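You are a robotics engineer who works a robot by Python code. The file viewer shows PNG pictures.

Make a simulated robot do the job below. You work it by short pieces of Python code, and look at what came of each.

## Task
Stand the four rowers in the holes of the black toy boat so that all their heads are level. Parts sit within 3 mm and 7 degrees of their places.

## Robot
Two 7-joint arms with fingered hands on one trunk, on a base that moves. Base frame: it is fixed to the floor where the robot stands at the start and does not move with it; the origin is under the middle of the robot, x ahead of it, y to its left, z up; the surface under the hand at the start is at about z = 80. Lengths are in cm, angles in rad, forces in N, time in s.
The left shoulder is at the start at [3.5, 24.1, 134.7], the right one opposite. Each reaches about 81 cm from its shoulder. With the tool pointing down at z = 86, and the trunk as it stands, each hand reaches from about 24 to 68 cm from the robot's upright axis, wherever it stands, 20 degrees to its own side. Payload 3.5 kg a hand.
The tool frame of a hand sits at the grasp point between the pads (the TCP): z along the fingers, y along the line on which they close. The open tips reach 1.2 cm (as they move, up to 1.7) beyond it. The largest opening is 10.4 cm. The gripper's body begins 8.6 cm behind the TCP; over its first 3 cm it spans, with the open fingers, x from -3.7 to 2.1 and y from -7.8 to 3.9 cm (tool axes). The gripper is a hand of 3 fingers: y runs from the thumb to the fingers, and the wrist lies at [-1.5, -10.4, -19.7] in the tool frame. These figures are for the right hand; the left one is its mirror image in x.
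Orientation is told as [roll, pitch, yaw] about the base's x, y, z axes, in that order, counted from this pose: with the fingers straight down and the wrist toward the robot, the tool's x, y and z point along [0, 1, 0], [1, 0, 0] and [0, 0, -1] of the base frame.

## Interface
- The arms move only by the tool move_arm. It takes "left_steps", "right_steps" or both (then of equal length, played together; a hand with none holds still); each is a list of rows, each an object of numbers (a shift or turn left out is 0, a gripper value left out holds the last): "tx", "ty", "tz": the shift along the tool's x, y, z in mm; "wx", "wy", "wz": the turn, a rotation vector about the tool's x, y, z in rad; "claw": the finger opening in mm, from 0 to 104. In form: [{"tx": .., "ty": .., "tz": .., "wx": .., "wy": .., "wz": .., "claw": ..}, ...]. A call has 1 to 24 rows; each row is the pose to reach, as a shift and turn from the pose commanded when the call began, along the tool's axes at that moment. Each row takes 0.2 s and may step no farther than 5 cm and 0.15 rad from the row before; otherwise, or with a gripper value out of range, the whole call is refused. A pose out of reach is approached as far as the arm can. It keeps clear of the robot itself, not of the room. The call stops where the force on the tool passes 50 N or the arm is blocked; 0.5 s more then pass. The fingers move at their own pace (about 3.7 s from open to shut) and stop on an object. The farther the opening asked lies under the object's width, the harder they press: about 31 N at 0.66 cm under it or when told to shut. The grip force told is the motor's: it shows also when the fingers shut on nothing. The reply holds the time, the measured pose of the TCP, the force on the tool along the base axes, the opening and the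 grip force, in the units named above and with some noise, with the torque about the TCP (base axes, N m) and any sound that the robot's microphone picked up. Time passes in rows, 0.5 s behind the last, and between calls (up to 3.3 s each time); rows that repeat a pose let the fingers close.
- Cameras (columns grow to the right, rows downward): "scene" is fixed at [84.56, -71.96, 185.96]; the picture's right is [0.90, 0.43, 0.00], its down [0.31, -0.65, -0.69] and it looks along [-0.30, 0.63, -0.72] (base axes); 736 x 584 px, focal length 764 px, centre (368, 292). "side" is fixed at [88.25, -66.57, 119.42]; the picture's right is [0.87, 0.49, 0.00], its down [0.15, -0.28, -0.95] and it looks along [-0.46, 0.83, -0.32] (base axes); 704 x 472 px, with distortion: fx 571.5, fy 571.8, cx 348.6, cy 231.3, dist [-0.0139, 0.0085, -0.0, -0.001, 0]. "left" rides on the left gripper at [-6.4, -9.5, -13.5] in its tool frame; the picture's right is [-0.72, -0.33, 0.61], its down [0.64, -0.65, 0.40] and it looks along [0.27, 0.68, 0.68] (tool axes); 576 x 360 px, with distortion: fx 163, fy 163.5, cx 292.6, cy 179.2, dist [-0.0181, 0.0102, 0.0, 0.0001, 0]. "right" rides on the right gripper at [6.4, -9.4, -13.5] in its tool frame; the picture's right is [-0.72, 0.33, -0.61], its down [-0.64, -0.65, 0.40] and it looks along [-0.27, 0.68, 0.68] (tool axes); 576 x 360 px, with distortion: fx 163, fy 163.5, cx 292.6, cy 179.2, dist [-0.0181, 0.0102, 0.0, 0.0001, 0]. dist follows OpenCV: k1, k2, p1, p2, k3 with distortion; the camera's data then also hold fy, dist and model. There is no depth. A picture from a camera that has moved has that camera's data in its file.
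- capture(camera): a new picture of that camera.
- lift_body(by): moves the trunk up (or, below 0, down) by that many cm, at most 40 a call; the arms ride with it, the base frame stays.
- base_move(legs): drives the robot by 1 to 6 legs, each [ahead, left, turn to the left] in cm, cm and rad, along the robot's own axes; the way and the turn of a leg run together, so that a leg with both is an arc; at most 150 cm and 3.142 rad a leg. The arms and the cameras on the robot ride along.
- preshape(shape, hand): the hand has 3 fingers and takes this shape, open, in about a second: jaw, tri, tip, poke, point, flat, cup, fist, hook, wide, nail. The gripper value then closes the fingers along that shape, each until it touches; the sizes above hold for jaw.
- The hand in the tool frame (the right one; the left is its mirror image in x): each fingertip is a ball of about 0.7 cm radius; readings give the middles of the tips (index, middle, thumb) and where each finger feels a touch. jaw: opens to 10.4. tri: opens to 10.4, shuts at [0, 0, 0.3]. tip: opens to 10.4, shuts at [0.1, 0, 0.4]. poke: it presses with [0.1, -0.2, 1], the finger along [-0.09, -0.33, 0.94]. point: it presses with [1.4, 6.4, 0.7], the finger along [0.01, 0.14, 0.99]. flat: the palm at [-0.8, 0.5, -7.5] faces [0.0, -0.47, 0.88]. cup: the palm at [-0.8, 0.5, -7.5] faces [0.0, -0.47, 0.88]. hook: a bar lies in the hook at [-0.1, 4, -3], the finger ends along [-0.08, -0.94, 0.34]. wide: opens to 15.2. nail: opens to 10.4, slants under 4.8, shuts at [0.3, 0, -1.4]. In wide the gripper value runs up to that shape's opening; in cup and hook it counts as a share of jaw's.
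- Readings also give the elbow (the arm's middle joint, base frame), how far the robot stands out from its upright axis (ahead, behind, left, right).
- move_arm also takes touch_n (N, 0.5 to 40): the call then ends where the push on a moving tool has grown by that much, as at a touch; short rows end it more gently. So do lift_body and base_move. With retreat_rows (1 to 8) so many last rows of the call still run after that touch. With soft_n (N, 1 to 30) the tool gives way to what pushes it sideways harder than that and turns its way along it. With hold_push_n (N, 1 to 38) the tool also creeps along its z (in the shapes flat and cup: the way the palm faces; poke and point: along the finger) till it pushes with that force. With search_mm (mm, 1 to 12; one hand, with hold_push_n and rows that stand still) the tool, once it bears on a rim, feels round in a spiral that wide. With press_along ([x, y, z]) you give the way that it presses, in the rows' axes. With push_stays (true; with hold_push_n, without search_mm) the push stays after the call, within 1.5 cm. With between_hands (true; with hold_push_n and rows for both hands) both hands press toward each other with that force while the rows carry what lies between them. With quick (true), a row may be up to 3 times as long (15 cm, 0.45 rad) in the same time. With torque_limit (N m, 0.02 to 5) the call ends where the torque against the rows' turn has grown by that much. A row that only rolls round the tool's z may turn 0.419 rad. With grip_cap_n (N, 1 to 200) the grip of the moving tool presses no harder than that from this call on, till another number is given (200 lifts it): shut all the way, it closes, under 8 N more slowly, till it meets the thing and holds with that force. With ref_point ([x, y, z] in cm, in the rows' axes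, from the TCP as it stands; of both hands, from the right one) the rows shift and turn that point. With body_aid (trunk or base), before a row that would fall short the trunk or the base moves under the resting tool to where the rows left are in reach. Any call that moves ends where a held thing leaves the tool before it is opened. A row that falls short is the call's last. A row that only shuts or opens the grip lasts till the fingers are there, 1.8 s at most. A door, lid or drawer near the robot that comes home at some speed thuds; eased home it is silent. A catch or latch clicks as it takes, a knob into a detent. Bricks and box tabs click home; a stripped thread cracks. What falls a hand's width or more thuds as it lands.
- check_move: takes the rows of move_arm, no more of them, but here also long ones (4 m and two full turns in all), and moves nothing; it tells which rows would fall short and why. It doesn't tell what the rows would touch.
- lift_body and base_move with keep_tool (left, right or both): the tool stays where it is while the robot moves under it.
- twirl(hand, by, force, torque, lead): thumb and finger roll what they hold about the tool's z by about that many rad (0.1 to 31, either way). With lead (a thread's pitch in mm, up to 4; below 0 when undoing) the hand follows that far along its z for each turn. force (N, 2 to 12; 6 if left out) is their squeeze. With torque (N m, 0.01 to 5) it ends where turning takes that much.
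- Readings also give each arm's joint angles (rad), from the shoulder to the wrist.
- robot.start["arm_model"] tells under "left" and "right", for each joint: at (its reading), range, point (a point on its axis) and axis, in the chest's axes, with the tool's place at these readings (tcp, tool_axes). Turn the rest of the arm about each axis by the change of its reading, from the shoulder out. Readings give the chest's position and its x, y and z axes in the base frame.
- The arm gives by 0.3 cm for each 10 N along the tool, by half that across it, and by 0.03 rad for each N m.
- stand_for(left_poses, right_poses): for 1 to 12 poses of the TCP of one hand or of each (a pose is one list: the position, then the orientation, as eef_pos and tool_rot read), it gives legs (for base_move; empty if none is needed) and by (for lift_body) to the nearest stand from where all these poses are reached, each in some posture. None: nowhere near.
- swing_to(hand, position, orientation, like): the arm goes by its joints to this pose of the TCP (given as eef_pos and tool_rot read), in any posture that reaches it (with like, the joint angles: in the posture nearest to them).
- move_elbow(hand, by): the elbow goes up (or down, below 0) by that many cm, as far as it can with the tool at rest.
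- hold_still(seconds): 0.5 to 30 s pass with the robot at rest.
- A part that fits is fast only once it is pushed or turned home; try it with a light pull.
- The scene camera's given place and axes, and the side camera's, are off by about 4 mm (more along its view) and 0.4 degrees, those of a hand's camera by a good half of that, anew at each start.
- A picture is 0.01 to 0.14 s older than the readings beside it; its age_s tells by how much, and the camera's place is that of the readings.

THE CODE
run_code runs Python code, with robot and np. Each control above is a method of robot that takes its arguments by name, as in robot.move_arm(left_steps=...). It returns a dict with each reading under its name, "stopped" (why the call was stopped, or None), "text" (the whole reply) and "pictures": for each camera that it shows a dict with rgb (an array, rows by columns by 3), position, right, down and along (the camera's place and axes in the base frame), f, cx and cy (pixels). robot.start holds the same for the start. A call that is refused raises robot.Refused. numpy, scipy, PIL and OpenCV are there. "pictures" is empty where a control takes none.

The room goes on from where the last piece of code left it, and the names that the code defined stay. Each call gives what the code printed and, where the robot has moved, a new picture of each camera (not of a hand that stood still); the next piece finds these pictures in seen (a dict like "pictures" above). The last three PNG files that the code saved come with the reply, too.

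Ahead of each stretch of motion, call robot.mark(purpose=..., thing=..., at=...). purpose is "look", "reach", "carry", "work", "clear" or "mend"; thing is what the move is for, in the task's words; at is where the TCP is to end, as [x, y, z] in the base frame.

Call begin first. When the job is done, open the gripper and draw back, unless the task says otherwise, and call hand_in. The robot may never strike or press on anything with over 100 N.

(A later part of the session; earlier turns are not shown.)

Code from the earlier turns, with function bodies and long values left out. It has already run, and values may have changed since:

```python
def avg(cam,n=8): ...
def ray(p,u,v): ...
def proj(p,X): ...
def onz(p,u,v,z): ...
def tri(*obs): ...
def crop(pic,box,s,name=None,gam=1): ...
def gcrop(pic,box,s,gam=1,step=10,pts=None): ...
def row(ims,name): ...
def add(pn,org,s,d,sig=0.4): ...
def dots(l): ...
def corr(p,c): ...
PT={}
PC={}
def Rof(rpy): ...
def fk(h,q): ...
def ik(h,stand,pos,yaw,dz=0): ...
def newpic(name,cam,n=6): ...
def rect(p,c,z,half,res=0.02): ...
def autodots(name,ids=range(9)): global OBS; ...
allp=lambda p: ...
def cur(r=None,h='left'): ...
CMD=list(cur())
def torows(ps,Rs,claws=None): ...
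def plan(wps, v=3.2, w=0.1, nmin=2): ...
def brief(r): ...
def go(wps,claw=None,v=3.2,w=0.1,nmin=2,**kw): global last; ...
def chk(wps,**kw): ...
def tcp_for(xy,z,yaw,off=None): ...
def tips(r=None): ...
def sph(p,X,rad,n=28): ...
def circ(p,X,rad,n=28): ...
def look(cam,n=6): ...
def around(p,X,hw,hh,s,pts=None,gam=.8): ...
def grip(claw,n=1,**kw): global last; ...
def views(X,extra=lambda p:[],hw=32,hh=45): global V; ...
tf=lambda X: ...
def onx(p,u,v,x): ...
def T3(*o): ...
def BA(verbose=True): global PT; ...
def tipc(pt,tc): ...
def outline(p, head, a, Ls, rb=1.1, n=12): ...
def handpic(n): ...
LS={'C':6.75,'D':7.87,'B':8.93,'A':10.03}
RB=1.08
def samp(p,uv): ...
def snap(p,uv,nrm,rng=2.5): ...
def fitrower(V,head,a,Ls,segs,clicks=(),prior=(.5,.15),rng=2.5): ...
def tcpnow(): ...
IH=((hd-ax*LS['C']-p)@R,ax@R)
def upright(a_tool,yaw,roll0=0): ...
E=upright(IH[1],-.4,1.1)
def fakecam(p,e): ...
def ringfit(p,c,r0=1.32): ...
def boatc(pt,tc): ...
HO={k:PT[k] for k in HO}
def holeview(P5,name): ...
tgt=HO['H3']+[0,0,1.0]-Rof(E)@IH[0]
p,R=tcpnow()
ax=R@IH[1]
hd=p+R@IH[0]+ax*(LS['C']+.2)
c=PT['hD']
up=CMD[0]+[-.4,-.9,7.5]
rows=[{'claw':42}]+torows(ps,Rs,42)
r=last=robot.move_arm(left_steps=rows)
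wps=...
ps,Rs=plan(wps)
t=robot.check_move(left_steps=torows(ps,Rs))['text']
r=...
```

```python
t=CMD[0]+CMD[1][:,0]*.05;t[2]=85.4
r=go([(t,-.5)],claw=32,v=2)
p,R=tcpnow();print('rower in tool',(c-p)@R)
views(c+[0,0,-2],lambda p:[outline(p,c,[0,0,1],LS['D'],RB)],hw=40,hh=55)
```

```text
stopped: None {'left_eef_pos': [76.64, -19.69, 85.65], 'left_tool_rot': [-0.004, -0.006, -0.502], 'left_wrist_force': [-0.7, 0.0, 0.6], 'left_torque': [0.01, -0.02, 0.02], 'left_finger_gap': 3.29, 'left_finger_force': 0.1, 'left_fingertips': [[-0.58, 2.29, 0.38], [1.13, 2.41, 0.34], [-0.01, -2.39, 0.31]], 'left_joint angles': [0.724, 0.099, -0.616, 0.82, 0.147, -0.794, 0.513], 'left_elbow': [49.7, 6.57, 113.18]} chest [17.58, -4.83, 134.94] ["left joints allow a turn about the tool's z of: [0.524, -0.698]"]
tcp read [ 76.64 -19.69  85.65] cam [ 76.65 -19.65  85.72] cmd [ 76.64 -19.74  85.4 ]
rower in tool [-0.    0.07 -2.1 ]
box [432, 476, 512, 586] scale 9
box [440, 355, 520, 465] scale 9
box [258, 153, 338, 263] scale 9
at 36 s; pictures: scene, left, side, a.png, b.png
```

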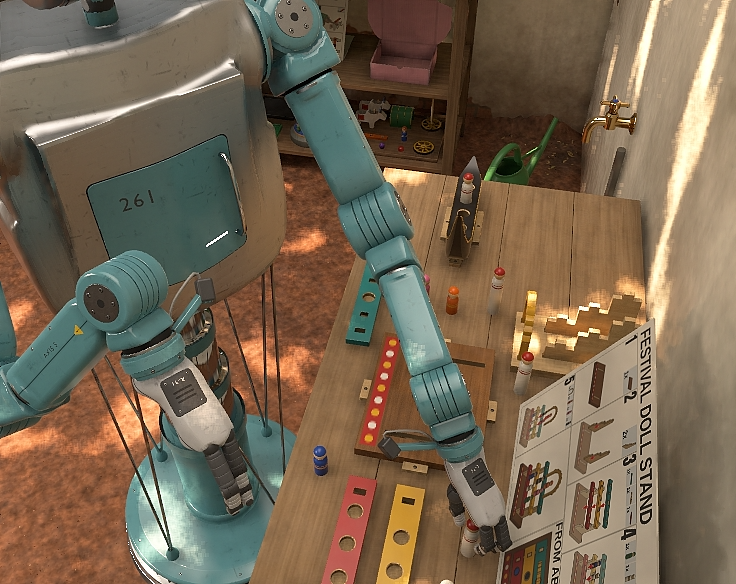

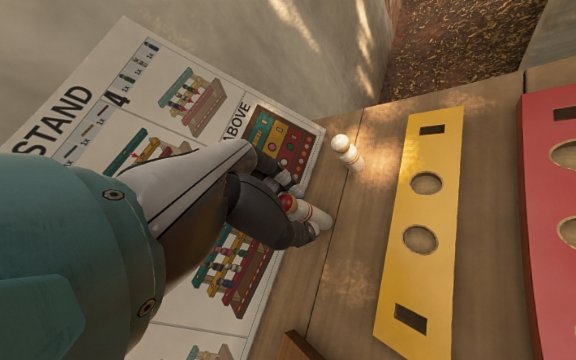

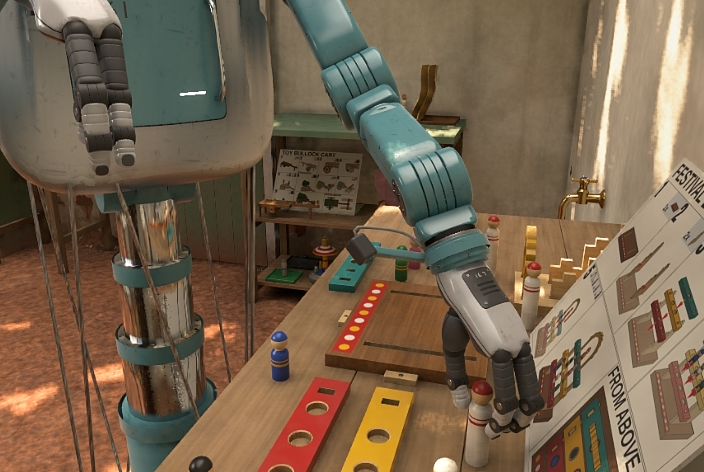

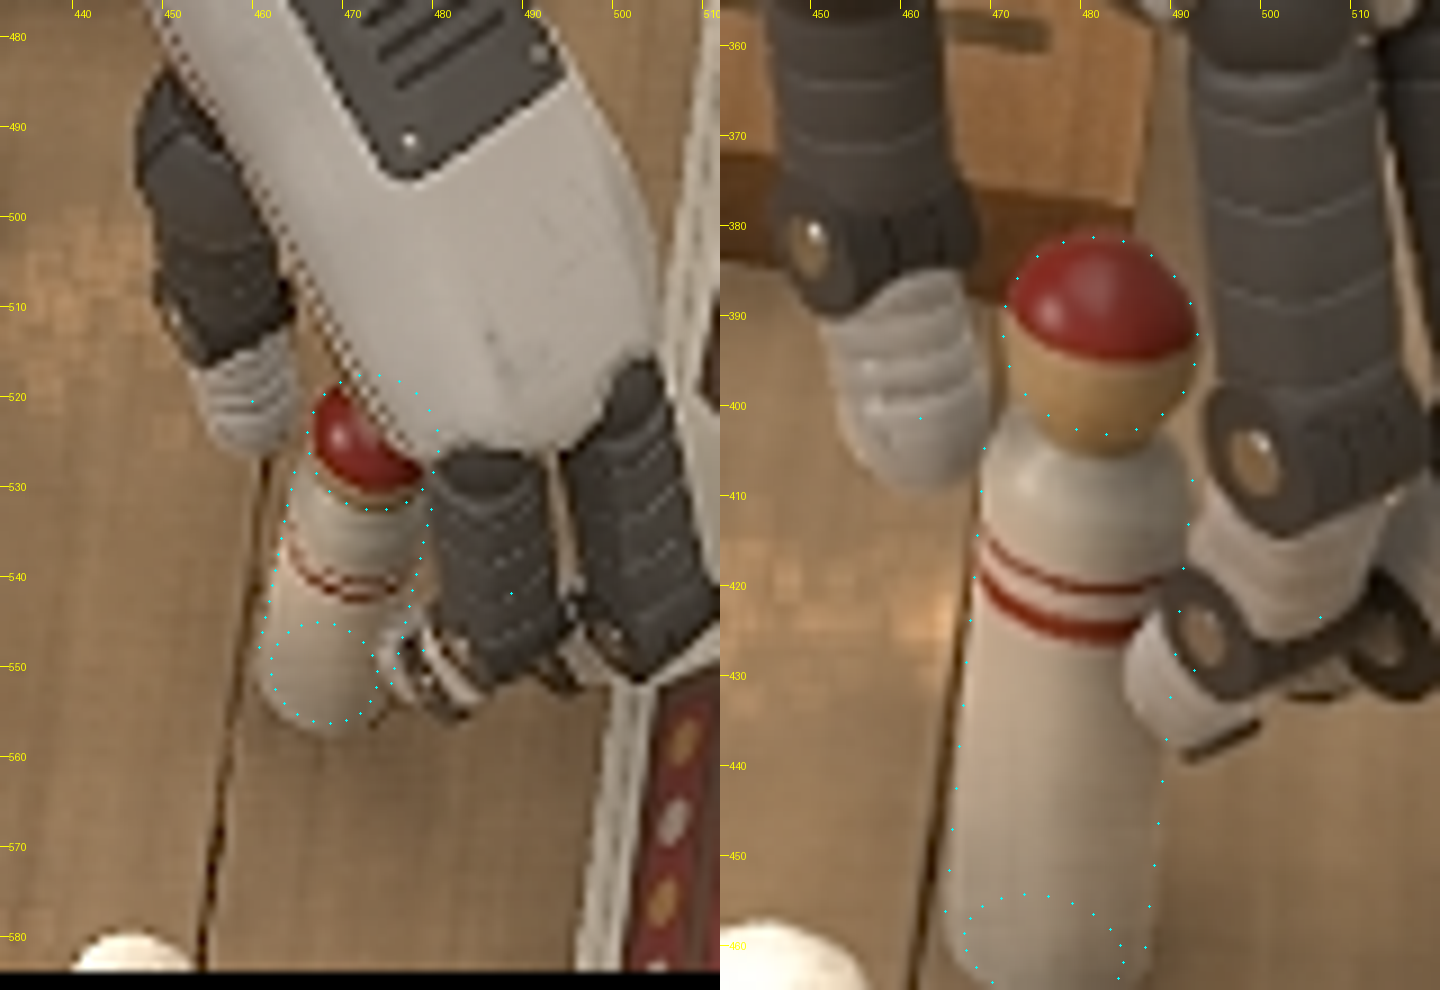

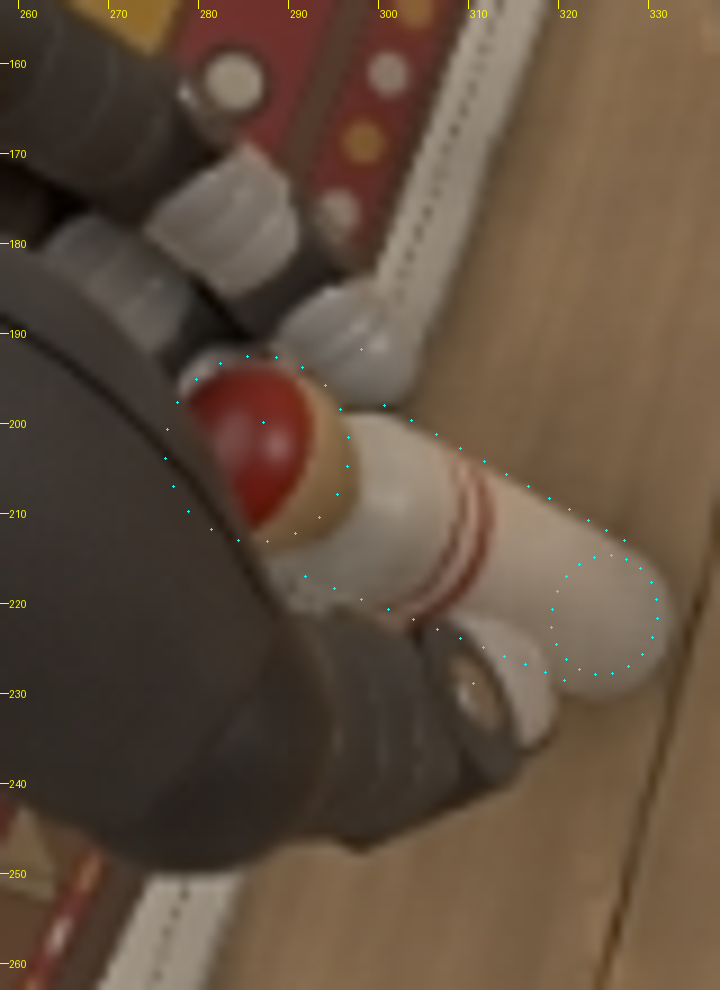

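```python
r=grip(0,n=2,grip_cap_n=7)
views(c+[0,0,-2],lambda p:[outline(p,c,[0,0,1],LS['D'],RB)],hw=40,hh=55)
```

```text
stopped: None {'left_eef_pos': [76.63, -19.69, 85.66], 'left_tool_rot': [-0.004, -0.006, -0.502], 'left_wrist_force': [1.0, -0.1, -0.4], 'left_mean force': [0.08, 0.06, 0.31], 'left_torque': [0.0, 0.04, -0.03], 'left_finger_gap': 1.52, 'left_finger_force': 5.0, 'left_fingertips': [[-0.63, 1.5, 0.46], [1.13, 1.27, 0.36], [0.03, -1.68, 0.3]], 'left_touch': [[-0.34, 0.94, 0.42], [0.74, 0.83, 0.41], [-0.02, -1.07, 0.29]], 'left_joint angles': [0.724, 0.099, -0.616, 0.822, 0.145, -0.794, 0.513], 'left_elbow': [49.7, 6.57, 113.18]} chest [17.57, -4.83, 134.94] ['left_mean force: [0.08, 0.06, 0.31]', 'left_touch: [[-0.34, 0.94, 0.42], [0.74, 0.83, 0.41], [-0.02, -1.07, 0.29]]', 'right_mean force: [0.09, 0.01, 0.17]', "left joints allow a turn about the tool's z of: [0.524, -0.698]"]
box [432, 476, 512, 586] scale 9
box [440, 355, 520, 465] scale 9
box [258, 153, 338, 263] scale 9
at 38 s; pictures: scene, left, side, a.png, b.png
```

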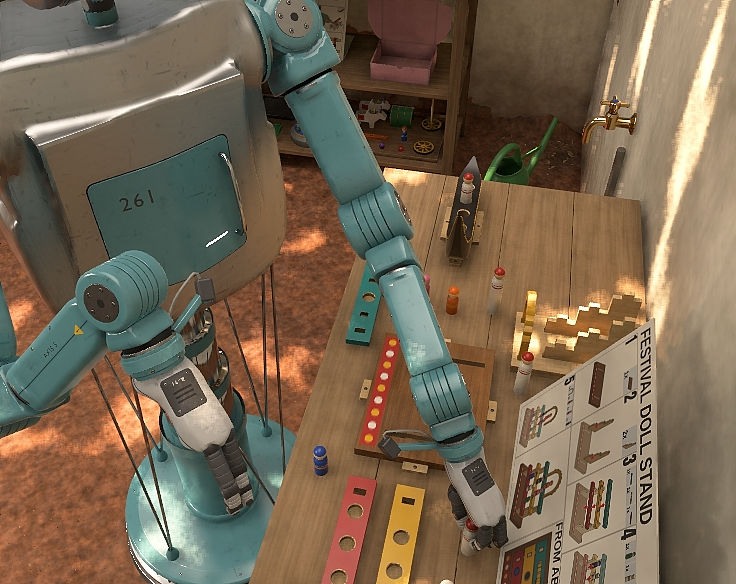

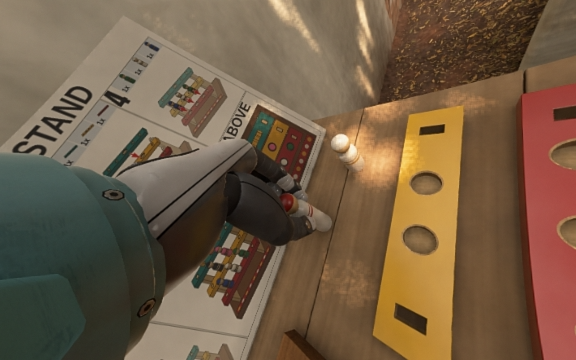

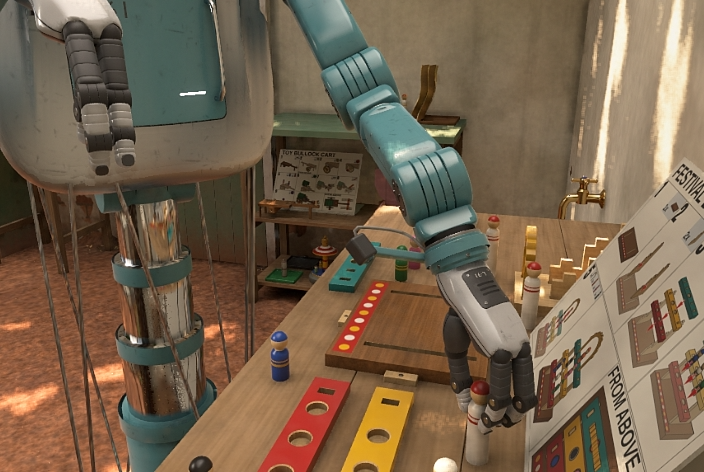

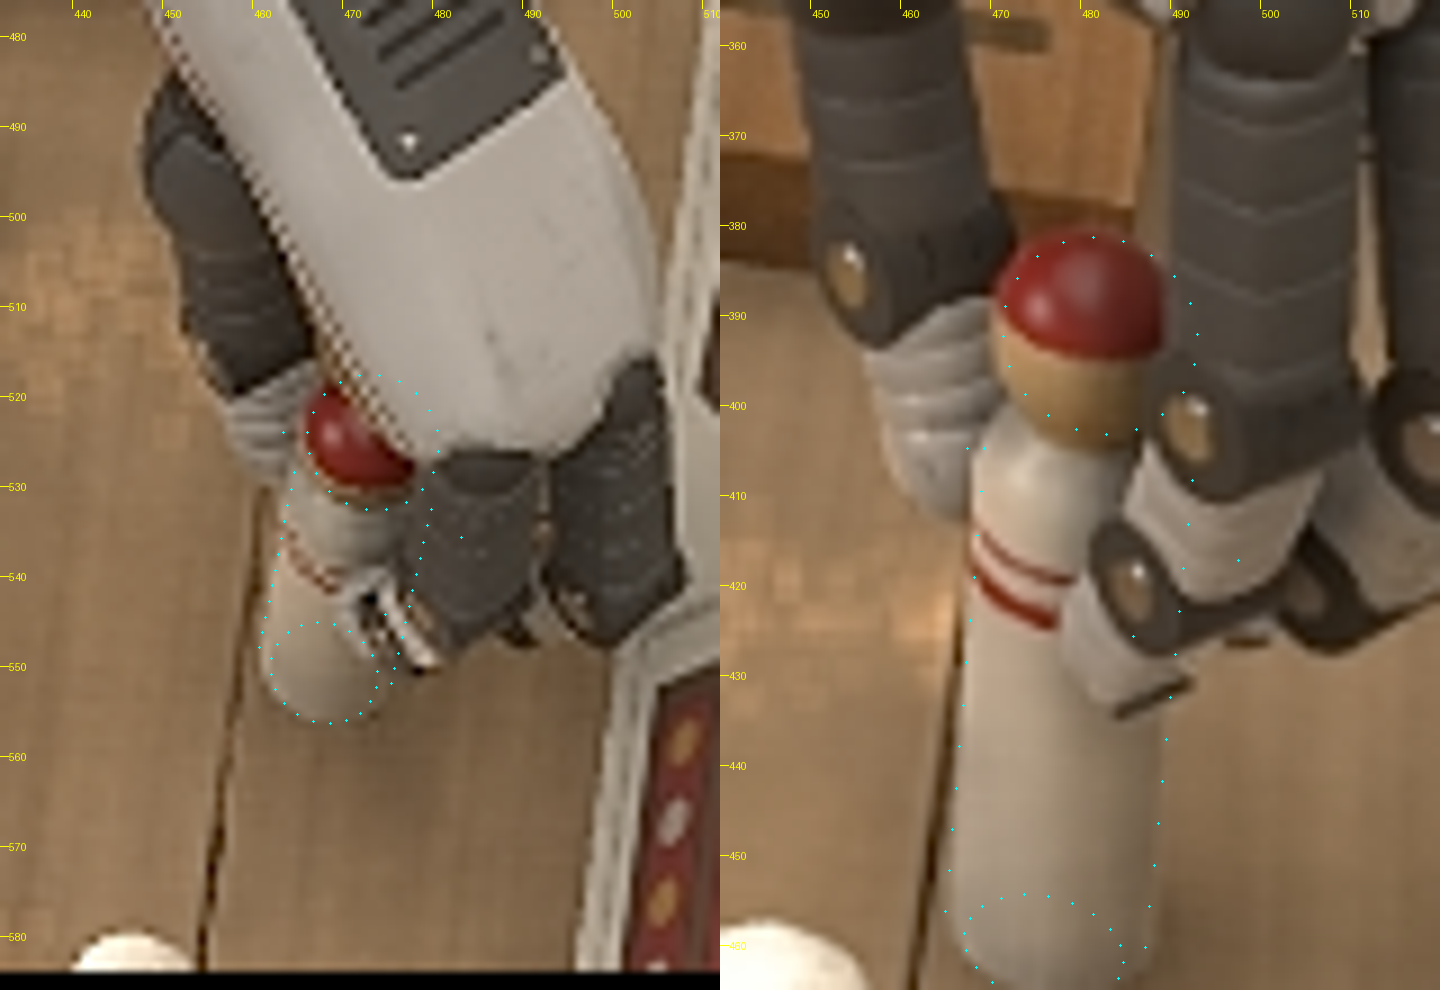

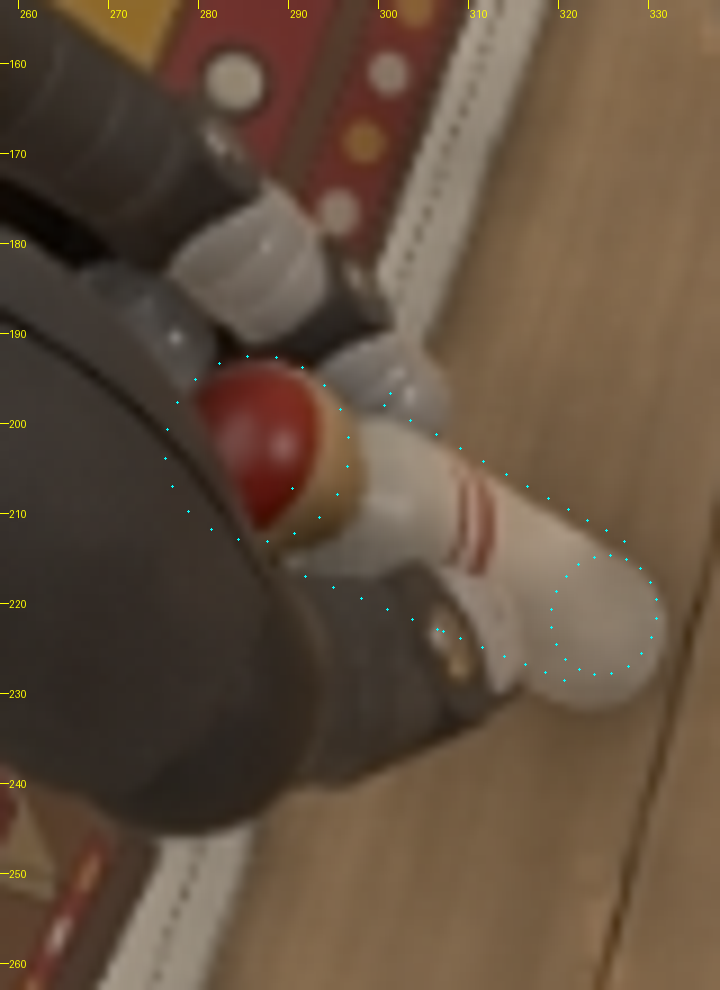

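```python
robot.mark(purpose='carry',thing='second-shortest rower',at=[52.7,40.7,88.9])
r=go([(CMD[0]+[0,0,2],-.5),(CMD[0]+[-.5,.5,5],-.5)],v=1.6)
p,R=tcpnow();hd=p+R@[0,0,-2.1]
V={k:look(k) for k in('scene','side','left')}
hd,ax=fitrower(V,hd,R@[-.035,.01,-1],LS['D'],[('scene','L',.5,5),('scene','R',.4,1),('side','L',.5,5),('side','R',.5,3),('side','H',-2,.6),('left','R',.4,5),('left','L',.3,.8),('left','H',0,1.6),('side','B',-1.2,1.2),('left','B',-1.2,1.2)])
IH=((hd-ax*LS['D']-p)@R,ax@R);print('base in tool',IH[0],'axis',np.round(IH[1],3).tolist());HELD=V['left']
```

```text
stopped: None {'left_eef_pos': [76.08, -19.38, 90.53], 'left_tool_rot': [-0.002, -0.006, -0.502], 'left_wrist_force': [0.8, 0.4, 0.0], 'left_torque': [-0.02, -0.03, -0.01], 'left_finger_gap': 1.4, 'left_finger_force': 6.2, 'left_fingertips': [[-0.56, 1.41, 0.37], [1.13, 1.27, 0.36], [-0.06, -1.71, 0.31]], 'left_touch': [[-0.37, 0.91, 0.38], [0.65, 0.73, 0.4], [-0.12, -1.14, 0.34]], 'left_joint angles': [0.684, 0.166, -0.595, 1.105, 0.161, -1.009, 0.517], 'left_elbow': [49.99, 8.73, 112.18]} chest [17.57, -4.85, 134.94] ['left_touch: [[-0.37, 0.91, 0.38], [0.65, 0.73, 0.4], [-0.12, -1.14, 0.34]]', "left joints allow a turn about the tool's z of: [1.047, -1.047]"]
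tcp read [ 76.08 -19.38  90.53] cam [ 76.01 -19.24  90.67] cmd [ 76.14 -19.24  90.4 ]
edges 92 rms 1.64 head [ 75.88 -19.29  92.66] axis [-0.038, -0.028, 0.999] base [ 76.18 -19.07  84.8 ]
box [444, 477, 496, 553] scale 9
box [451, 337, 503, 413] scale 9
box [281, 175, 333, 251] scale 9
base in tool [ 0.28 -0.02  5.81] axis [-0.045, -0.014, -0.999]
at 40 s; pictures: scene, left, side, a.png
```

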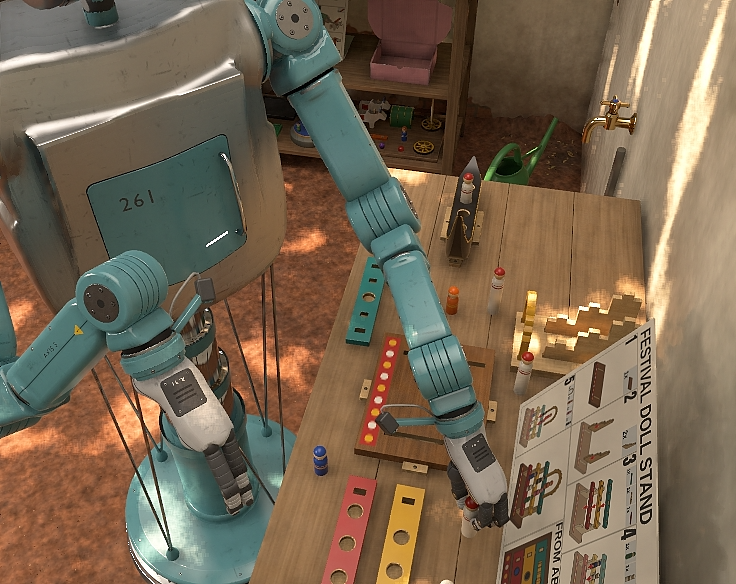

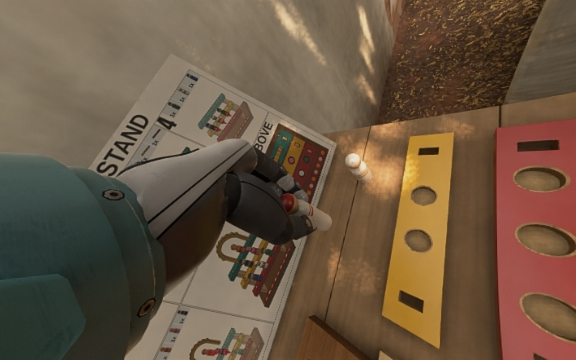

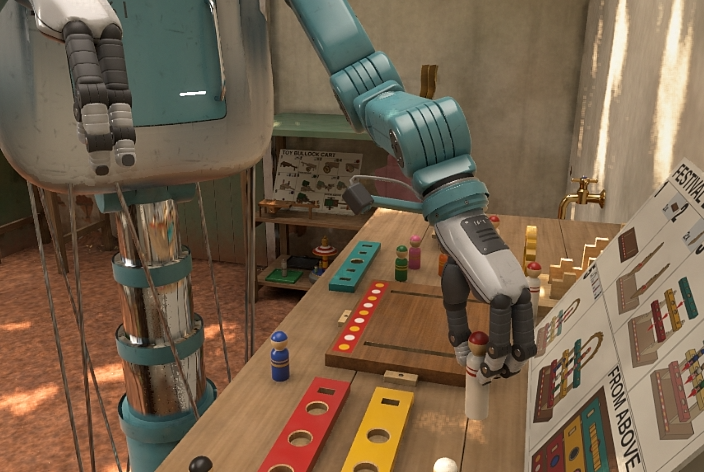

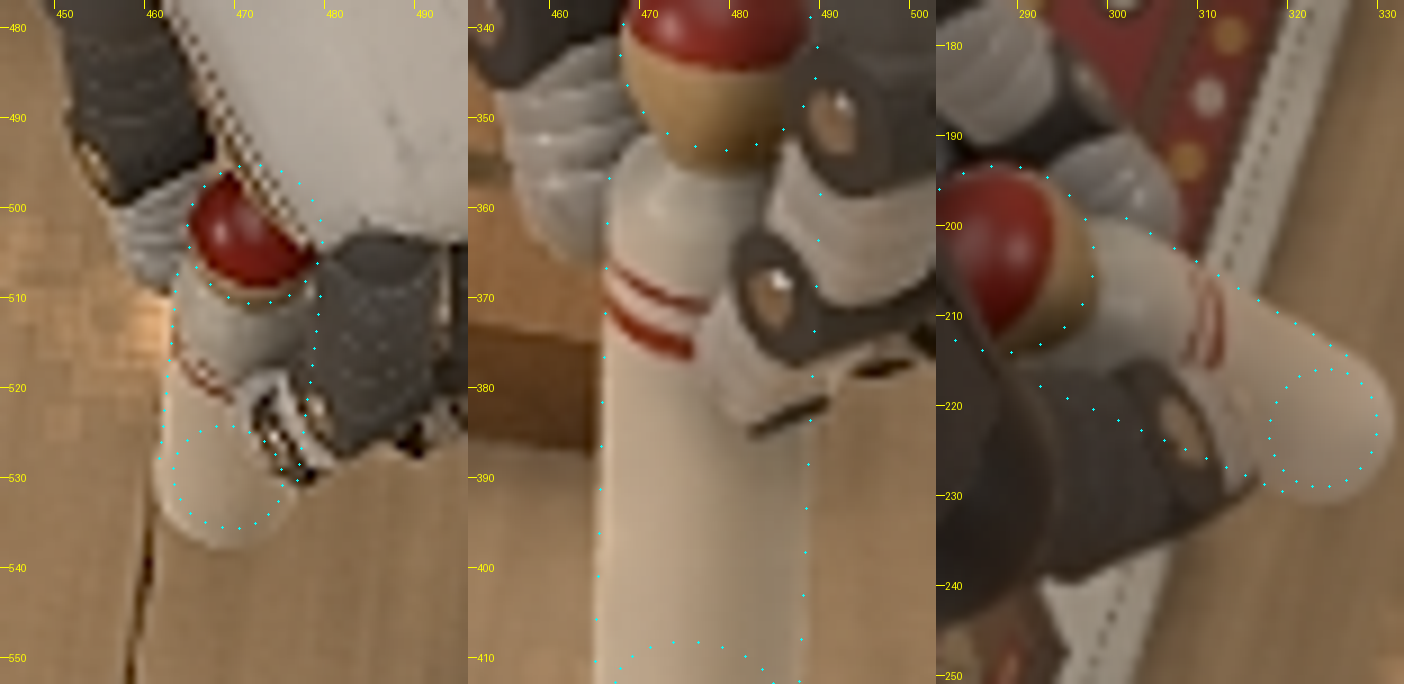

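```python
RB=1.1
def carry(k,hole,via,yaw=.23):
    global E,hd,ax
    E=upright(IH[1],yaw);tgt=HO[hole]+[0,0,1.0]-Rof(E)@IH[0];print(np.round(E,3),tgt)
    wps=via(tgt,E)+[(tgt,E)]
    ps,Rs=plan(wps);t=robot.check_move(left_steps=torows(ps,Rs))['text'];print(t)
    if t.startswith('every'):
        go(wps);show(k,hole)
def show(k,hole):
    global hd,ax
    p,R=tcpnow();ax=R@IH[1];hd=p+R@IH[0]+ax*LS[k];print('base',p+R@IH[0],'hole',HO[hole])
    views(HO[hole]+[0,0,4],lambda p:[outline(p,hd,ax,LS[k],RB)]+[circ(p,h,1.3) for h in HO.values()],hw=45,hh=50)
carry('D','H1',lambda tgt,E:[([71,-8,97.5],-.4),([64,16,101],-.05),([61,33,100],.15),([57,39.5,97.5],E),(tgt+[.4,0,2.2],E)])
```

```text
[-0.04  0.01  0.23] [52.83 40.76 92.34]
every row is in reach
left fingertips at the last pose, as now bent (base frame): [[54.3, 40.5, 92.0], [53.8, 42.1, 91.9], [51.2, 40.3, 92.1]]
stopped: None {'left_eef_pos': [52.78, 40.86, 92.55], 'left_tool_rot': [-0.043, 0.014, 0.231], 'left_wrist_force': [-0.2, -0.4, -0.3], 'left_torque': [0.0, 0.02, 0.02], 'left_finger_gap': 1.48, 'left_finger_force': 5.1, 'left_fingertips': [[-0.56, 1.41, 0.37], [1.21, 1.31, 0.42], [-0.06, -1.71, 0.31]], 'left_touch': [[-0.38, 0.93, 0.42], [0.65, 0.84, 0.43], [-0.12, -1.11, 0.37]], 'left_joint angles': [-0.883, 0.213, 0.963, 2.011, 0.834, -0.871, 0.047], 'left_elbow': [15.51, 33.57, 115.93]} chest [17.56, -4.81, 134.91] ['left_touch: [[-0.38, 0.93, 0.42], [0.65, 0.84, 0.43], [-0.12, -1.11, 0.37]]', "left joints allow a turn about the tool's z of: [3.316, -4.538]"]
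tcp read [52.78 40.86 92.55] cam [52.67 40.89 92.46] cmd [52.83 40.76 92.34]
base [52.61 40.88 86.69] hole [52.73 40.76 85.53]
box [417, 161, 507, 261] scale 9
box [407, 147, 497, 247] scale 9
box [268, 165, 358, 265] scale 9
at 45 s; pictures: scene, left, side, a.png, b.png
```

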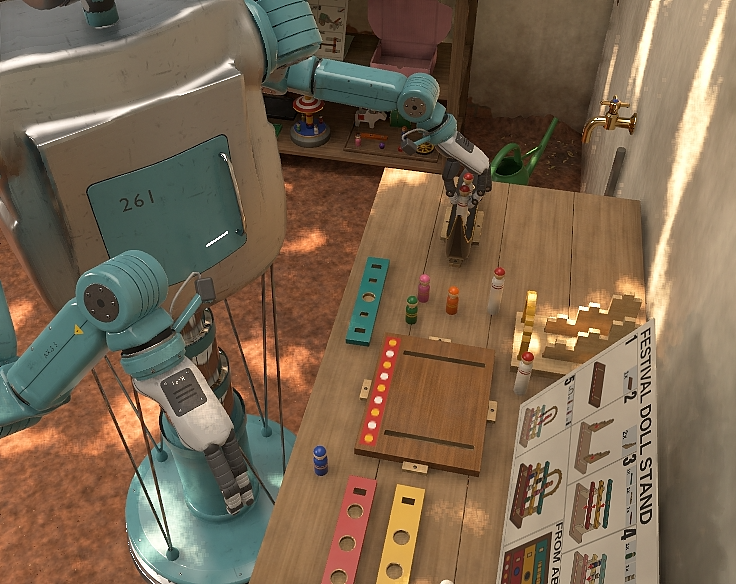

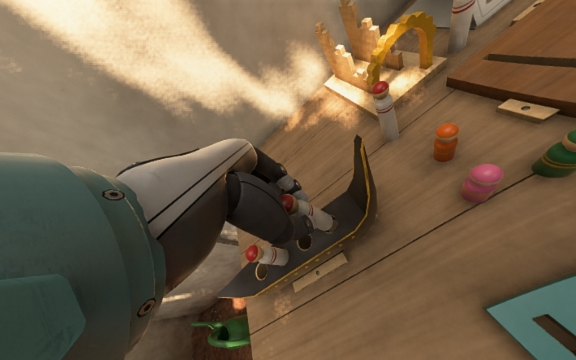

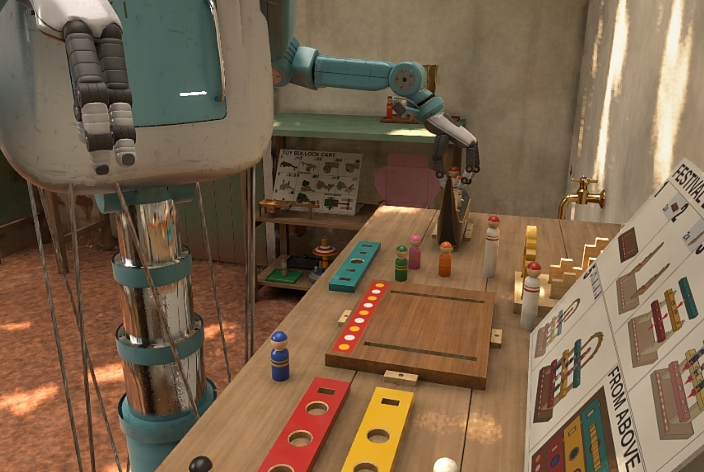

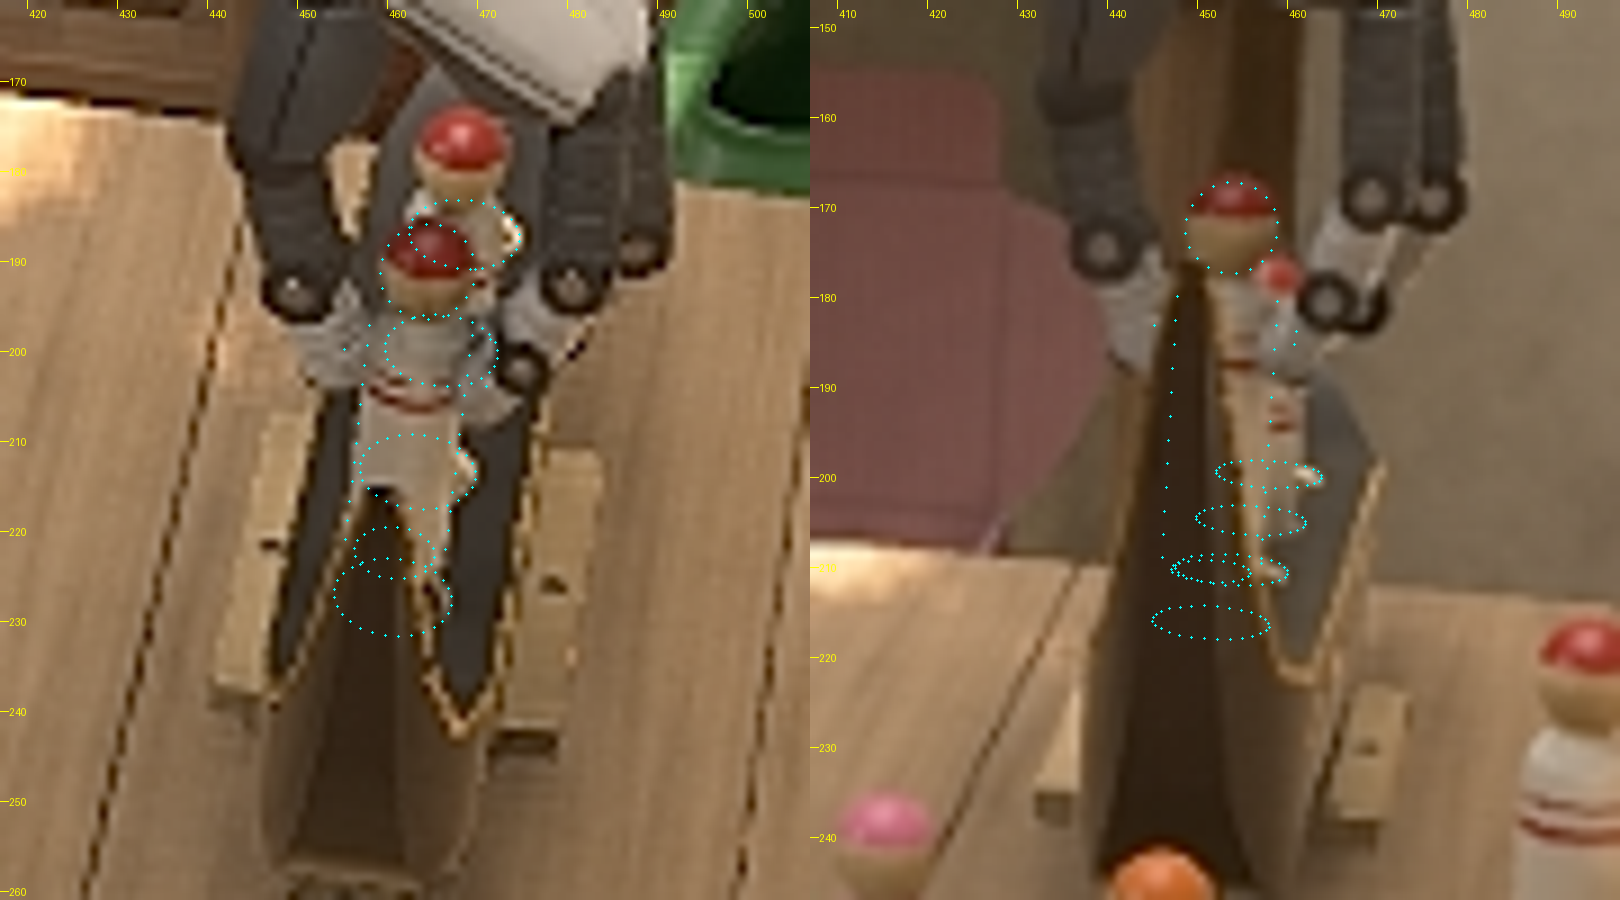

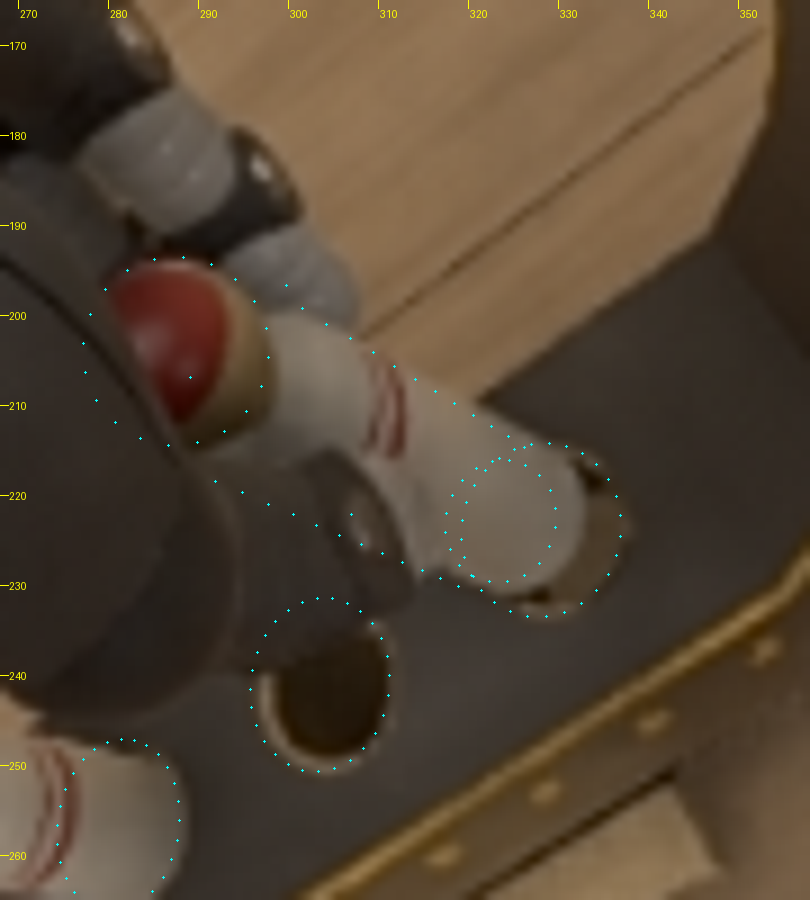

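```python
hd2,ax2=fitrower(V,hd,ax,LS['D'],[('scene','L',3.0,4.3),('scene','R',.4,1.8),('side','H',-1.5,1.5),('scene','H',-1,1),('left','R',.4,4.5),('left','H',0,1.3),('left','B',-1.4,1.4)],rng=2)
print(ringfit(V['left'],HO['H2']),HO['H2'])
```

```text
edges 60 rms 1.11 head [52.66 41.04 94.53] axis [0.008, 0.057, 0.998] base [52.6  40.59 86.67]
box [436, 167, 488, 243] scale 9
box [426, 151, 478, 227] scale 9
box [280, 175, 332, 251] scale 9
(array([51.62, 44.82, 85.53]), np.float64(1.3169662853755435)) [51.74 45.04 85.53]
at 45 s; pictures: a.png
```

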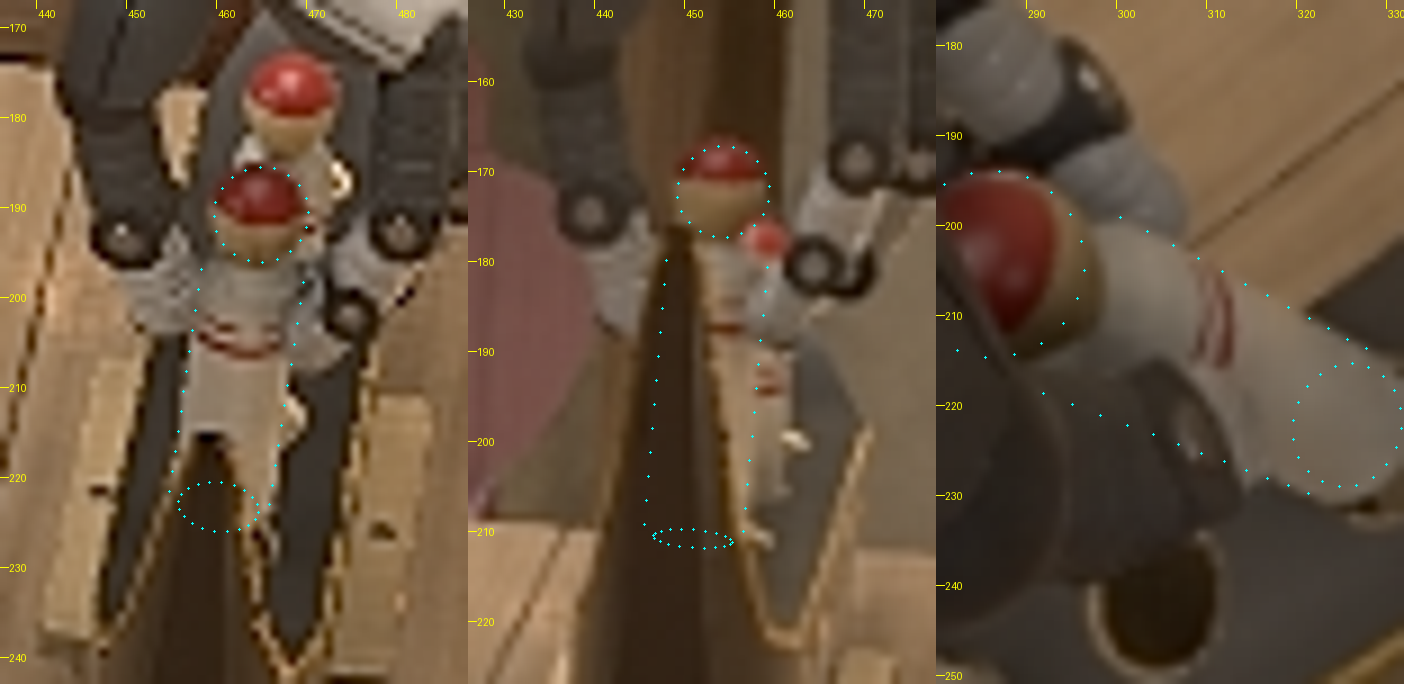

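```python
IH=(np.array([.10,-.02,5.81]),np.array([-.013,-.014,-1.]))
def insert(k,hole,dxy,depth,h):
    global E
    b=CMD[0]+CMD[1]@IH[0]+[dxy[0],dxy[1],0]
    E=upright(IH[1],E[2]);t=b-Rof(E)@IH[0];end=t-[0,0,h+depth+.25]
    r=go([(t-[0,0,.5],E),(end,E)],v=.5,touch_n=2.5)
    if r['stopped']:CMD[:]=[np.r_[end[:2],max(end[2],cur()[0][2])],Rof(E)]
    show(k,hole)
insert('D','H1',(.08,0),2.3,1.15)
```

```text
stopped: stopped in row 10 (left hand): the force on the tool changed by as much as was asked; the commanded pose now lies on the row's line, as far along as the tool got {'left_eef_pos': [53.07, 40.55, 88.83], 'left_tool_rot': [-0.02, 0.012, 0.231], 'left_wrist_force': [-0.1, 0.4, 1.3], 'left_torque': [0.0, 0.0, -0.03], 'left_finger_gap': 1.7, 'left_finger_force': 6.4, 'left_fingertips': [[-0.6, 1.29, 0.41], [1.12, 1.25, 0.39], [0.03, -1.68, 0.2]], 'left_touch': [[-0.36, 0.93, 0.41], [0.74, 0.73, 0.38], [0.0, -1.22, 0.15]], 'left_joint angles': [-0.82, 0.195, 0.892, 1.923, 0.75, -0.799, 0.019], 'left_elbow': [16.27, 32.13, 114.4]} chest [17.56, -4.84, 134.9] ['left_touch: [[-0.36, 0.93, 0.41], [0.74, 0.73, 0.38], [0.0, -1.22, 0.15]]', "left joints allow a turn about the tool's z of: [3.491, -4.363]", "stopped in row 10 (left hand): the force on the tool changed by as much as was asked; the commanded pose now lies on the row's line, as far along as the tool got"]
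tcp read [53.07 40.55 88.83] cam [53.02 40.48 88.85] cmd [52.95 40.58 88.83]
base [52.96 40.47 83.03] hole [52.73 40.76 85.53]
box [417, 161, 507, 261] scale 9
box [407, 147, 497, 247] scale 9
box [249, 161, 339, 261] scale 9
at 48 s; pictures: scene, left, side, a.png, b.png
```

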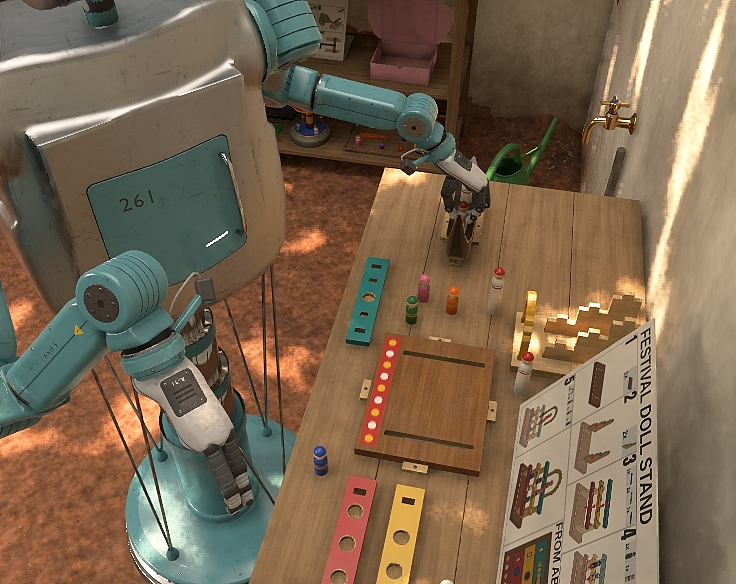

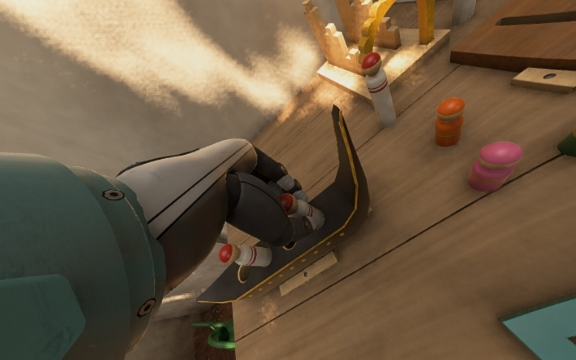

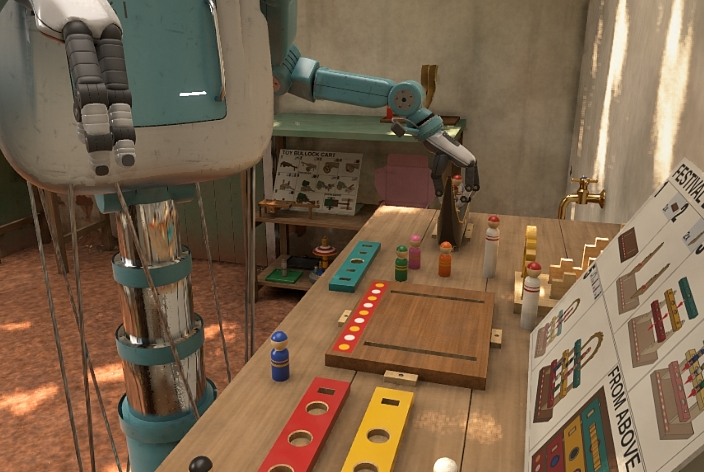

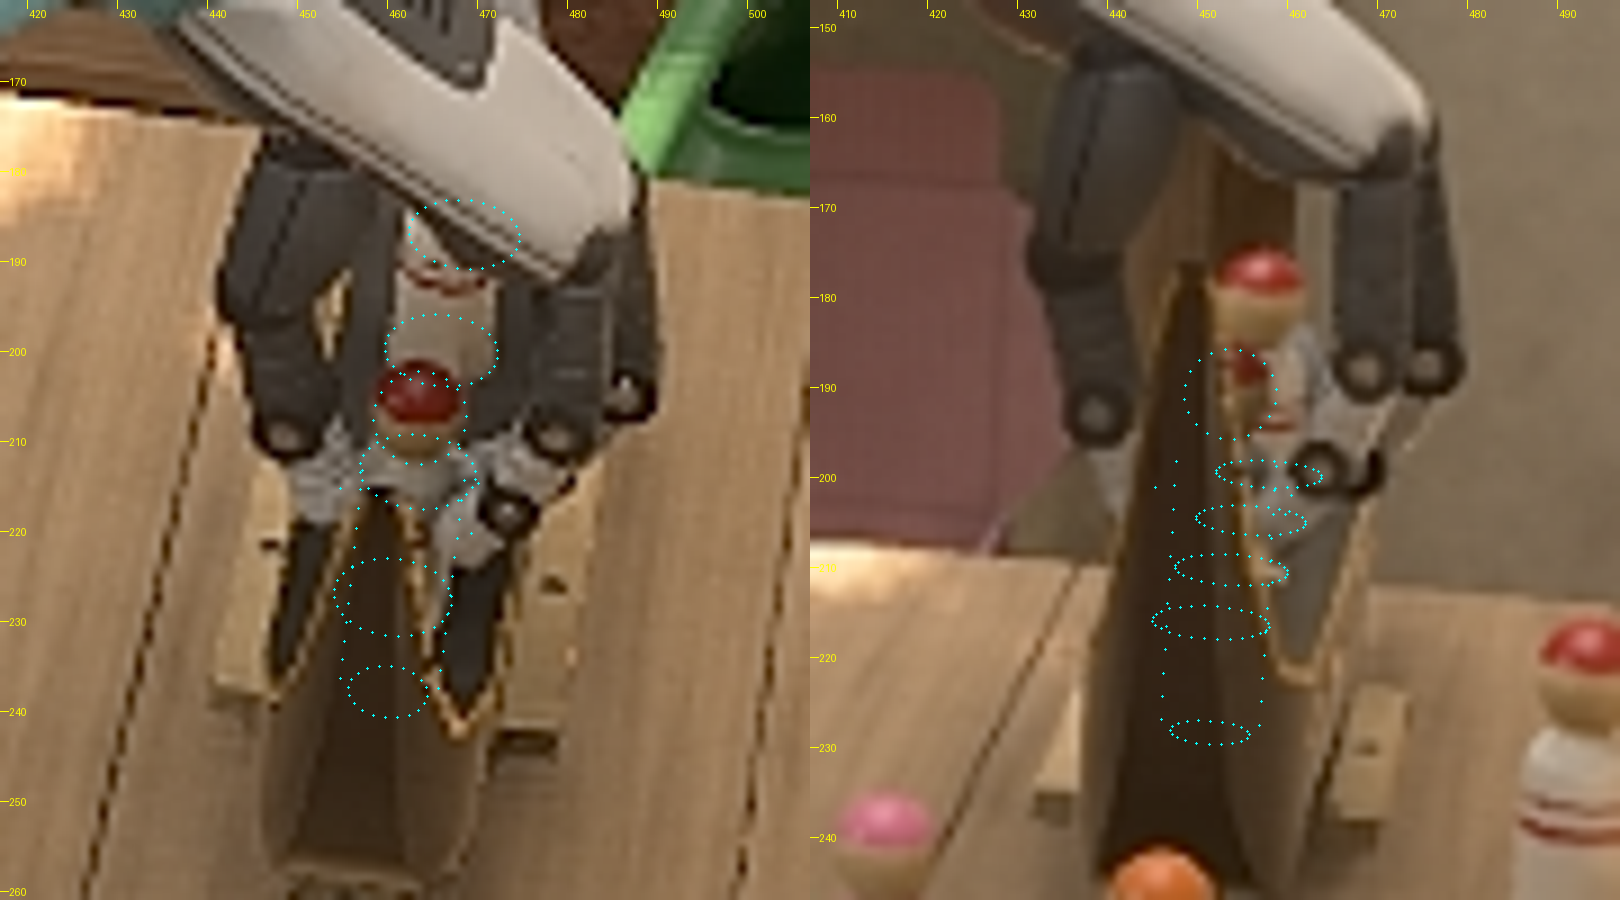

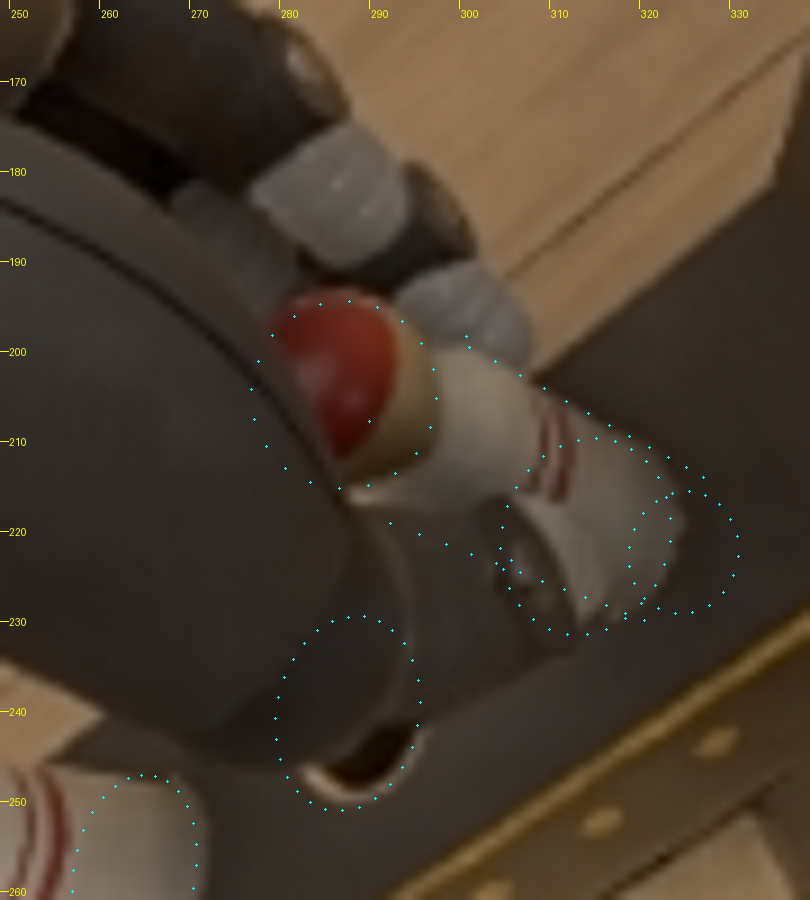

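```python
c=PT['hB'];Rb=Rof([0,0,.23]);tb=tcp_for(c,86.65,.23)
for n,o in dict(holder=[(PC['R0'],194,115),(PC['D0'],514,302.5),(PC['S0'],510.5,364)],archfoot=[(PC['R0'],191,108),(PC['S0'],521,358)],archtop=[(PC['R0'],175,68),(PC['S0'],531.5,297),(PC['D0'],531.5,226)],postercorner=[(PC['R0'],219,128),(PC['S0'],520,404),(PC['D0'],530,334)],postertop=[(PC['S0'],654,318),(PC['L0'],282,54),(PC['R0'],271,40)]).items():
    X,e=tri(*o);print(n,X,np.array(e),'tool',(X-tb)@Rb)
def leave(prev,nxt,c,via,yaw):
    global last
    up=CMD[0]+[0,0,5.5]
    robot.mark(purpose='clear',thing=prev,at=up.tolist())
    r=grip(40)
    assert not r['stopped']
    wps=[(CMD[0]+[0,0,3],E),(up,E)]+via+[(tcp_for(c,c[2]+3,yaw),yaw)]
    ps,Rs=plan(wps);t=robot.check_move(left_steps=torows(ps,Rs))['text'];print(t)
    if t.startswith('every'):
        robot.mark(purpose='reach',thing=nxt,at=tcp_for(c,c[2]-2.15,yaw).tolist())
        go(wps);p,R=tcpnow();print('rower in tool',(c-p)@R)
viaB=[([57,39.5,97.5],.23),([64,31,98.5],.23),([70.5,18,98],.23),([74.3,12,95],.23)]
chk([(CMD[0]+[0,0,5.5],E)]+viaB+[(tb+[0,0,5],.23),(tb,.23)])
```

```text
holder [71.98 14.58 81.79] [0.06 0.09 0.12] tool [ 3.96 -2.1   4.86]
archfoot [73.19 16.61 81.99] [0.01 0.01] tool [ 5.66 -0.46  4.66]
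archtop [71.87 21.99 91.58] [0.39 0.16 0.24] tool [11.2  -0.52 -4.93]
postercorner [75.87  8.03 80.52] [0.13 0.13 0.06] tool [-3.3   0.19  6.13]
postertop [ 90.62  11.02 106.25] [0.07 0.24 0.18] tool [ -3.76  15.24 -19.6 ]
19 every row is in reach
left fingertips at the last pose, as now bent (base frame): [[76.3, 10.9, 86.3], [75.9, 12.5, 86.3], [73.2, 10.8, 86.5]]
at 48 s; pictures: scene, side
```

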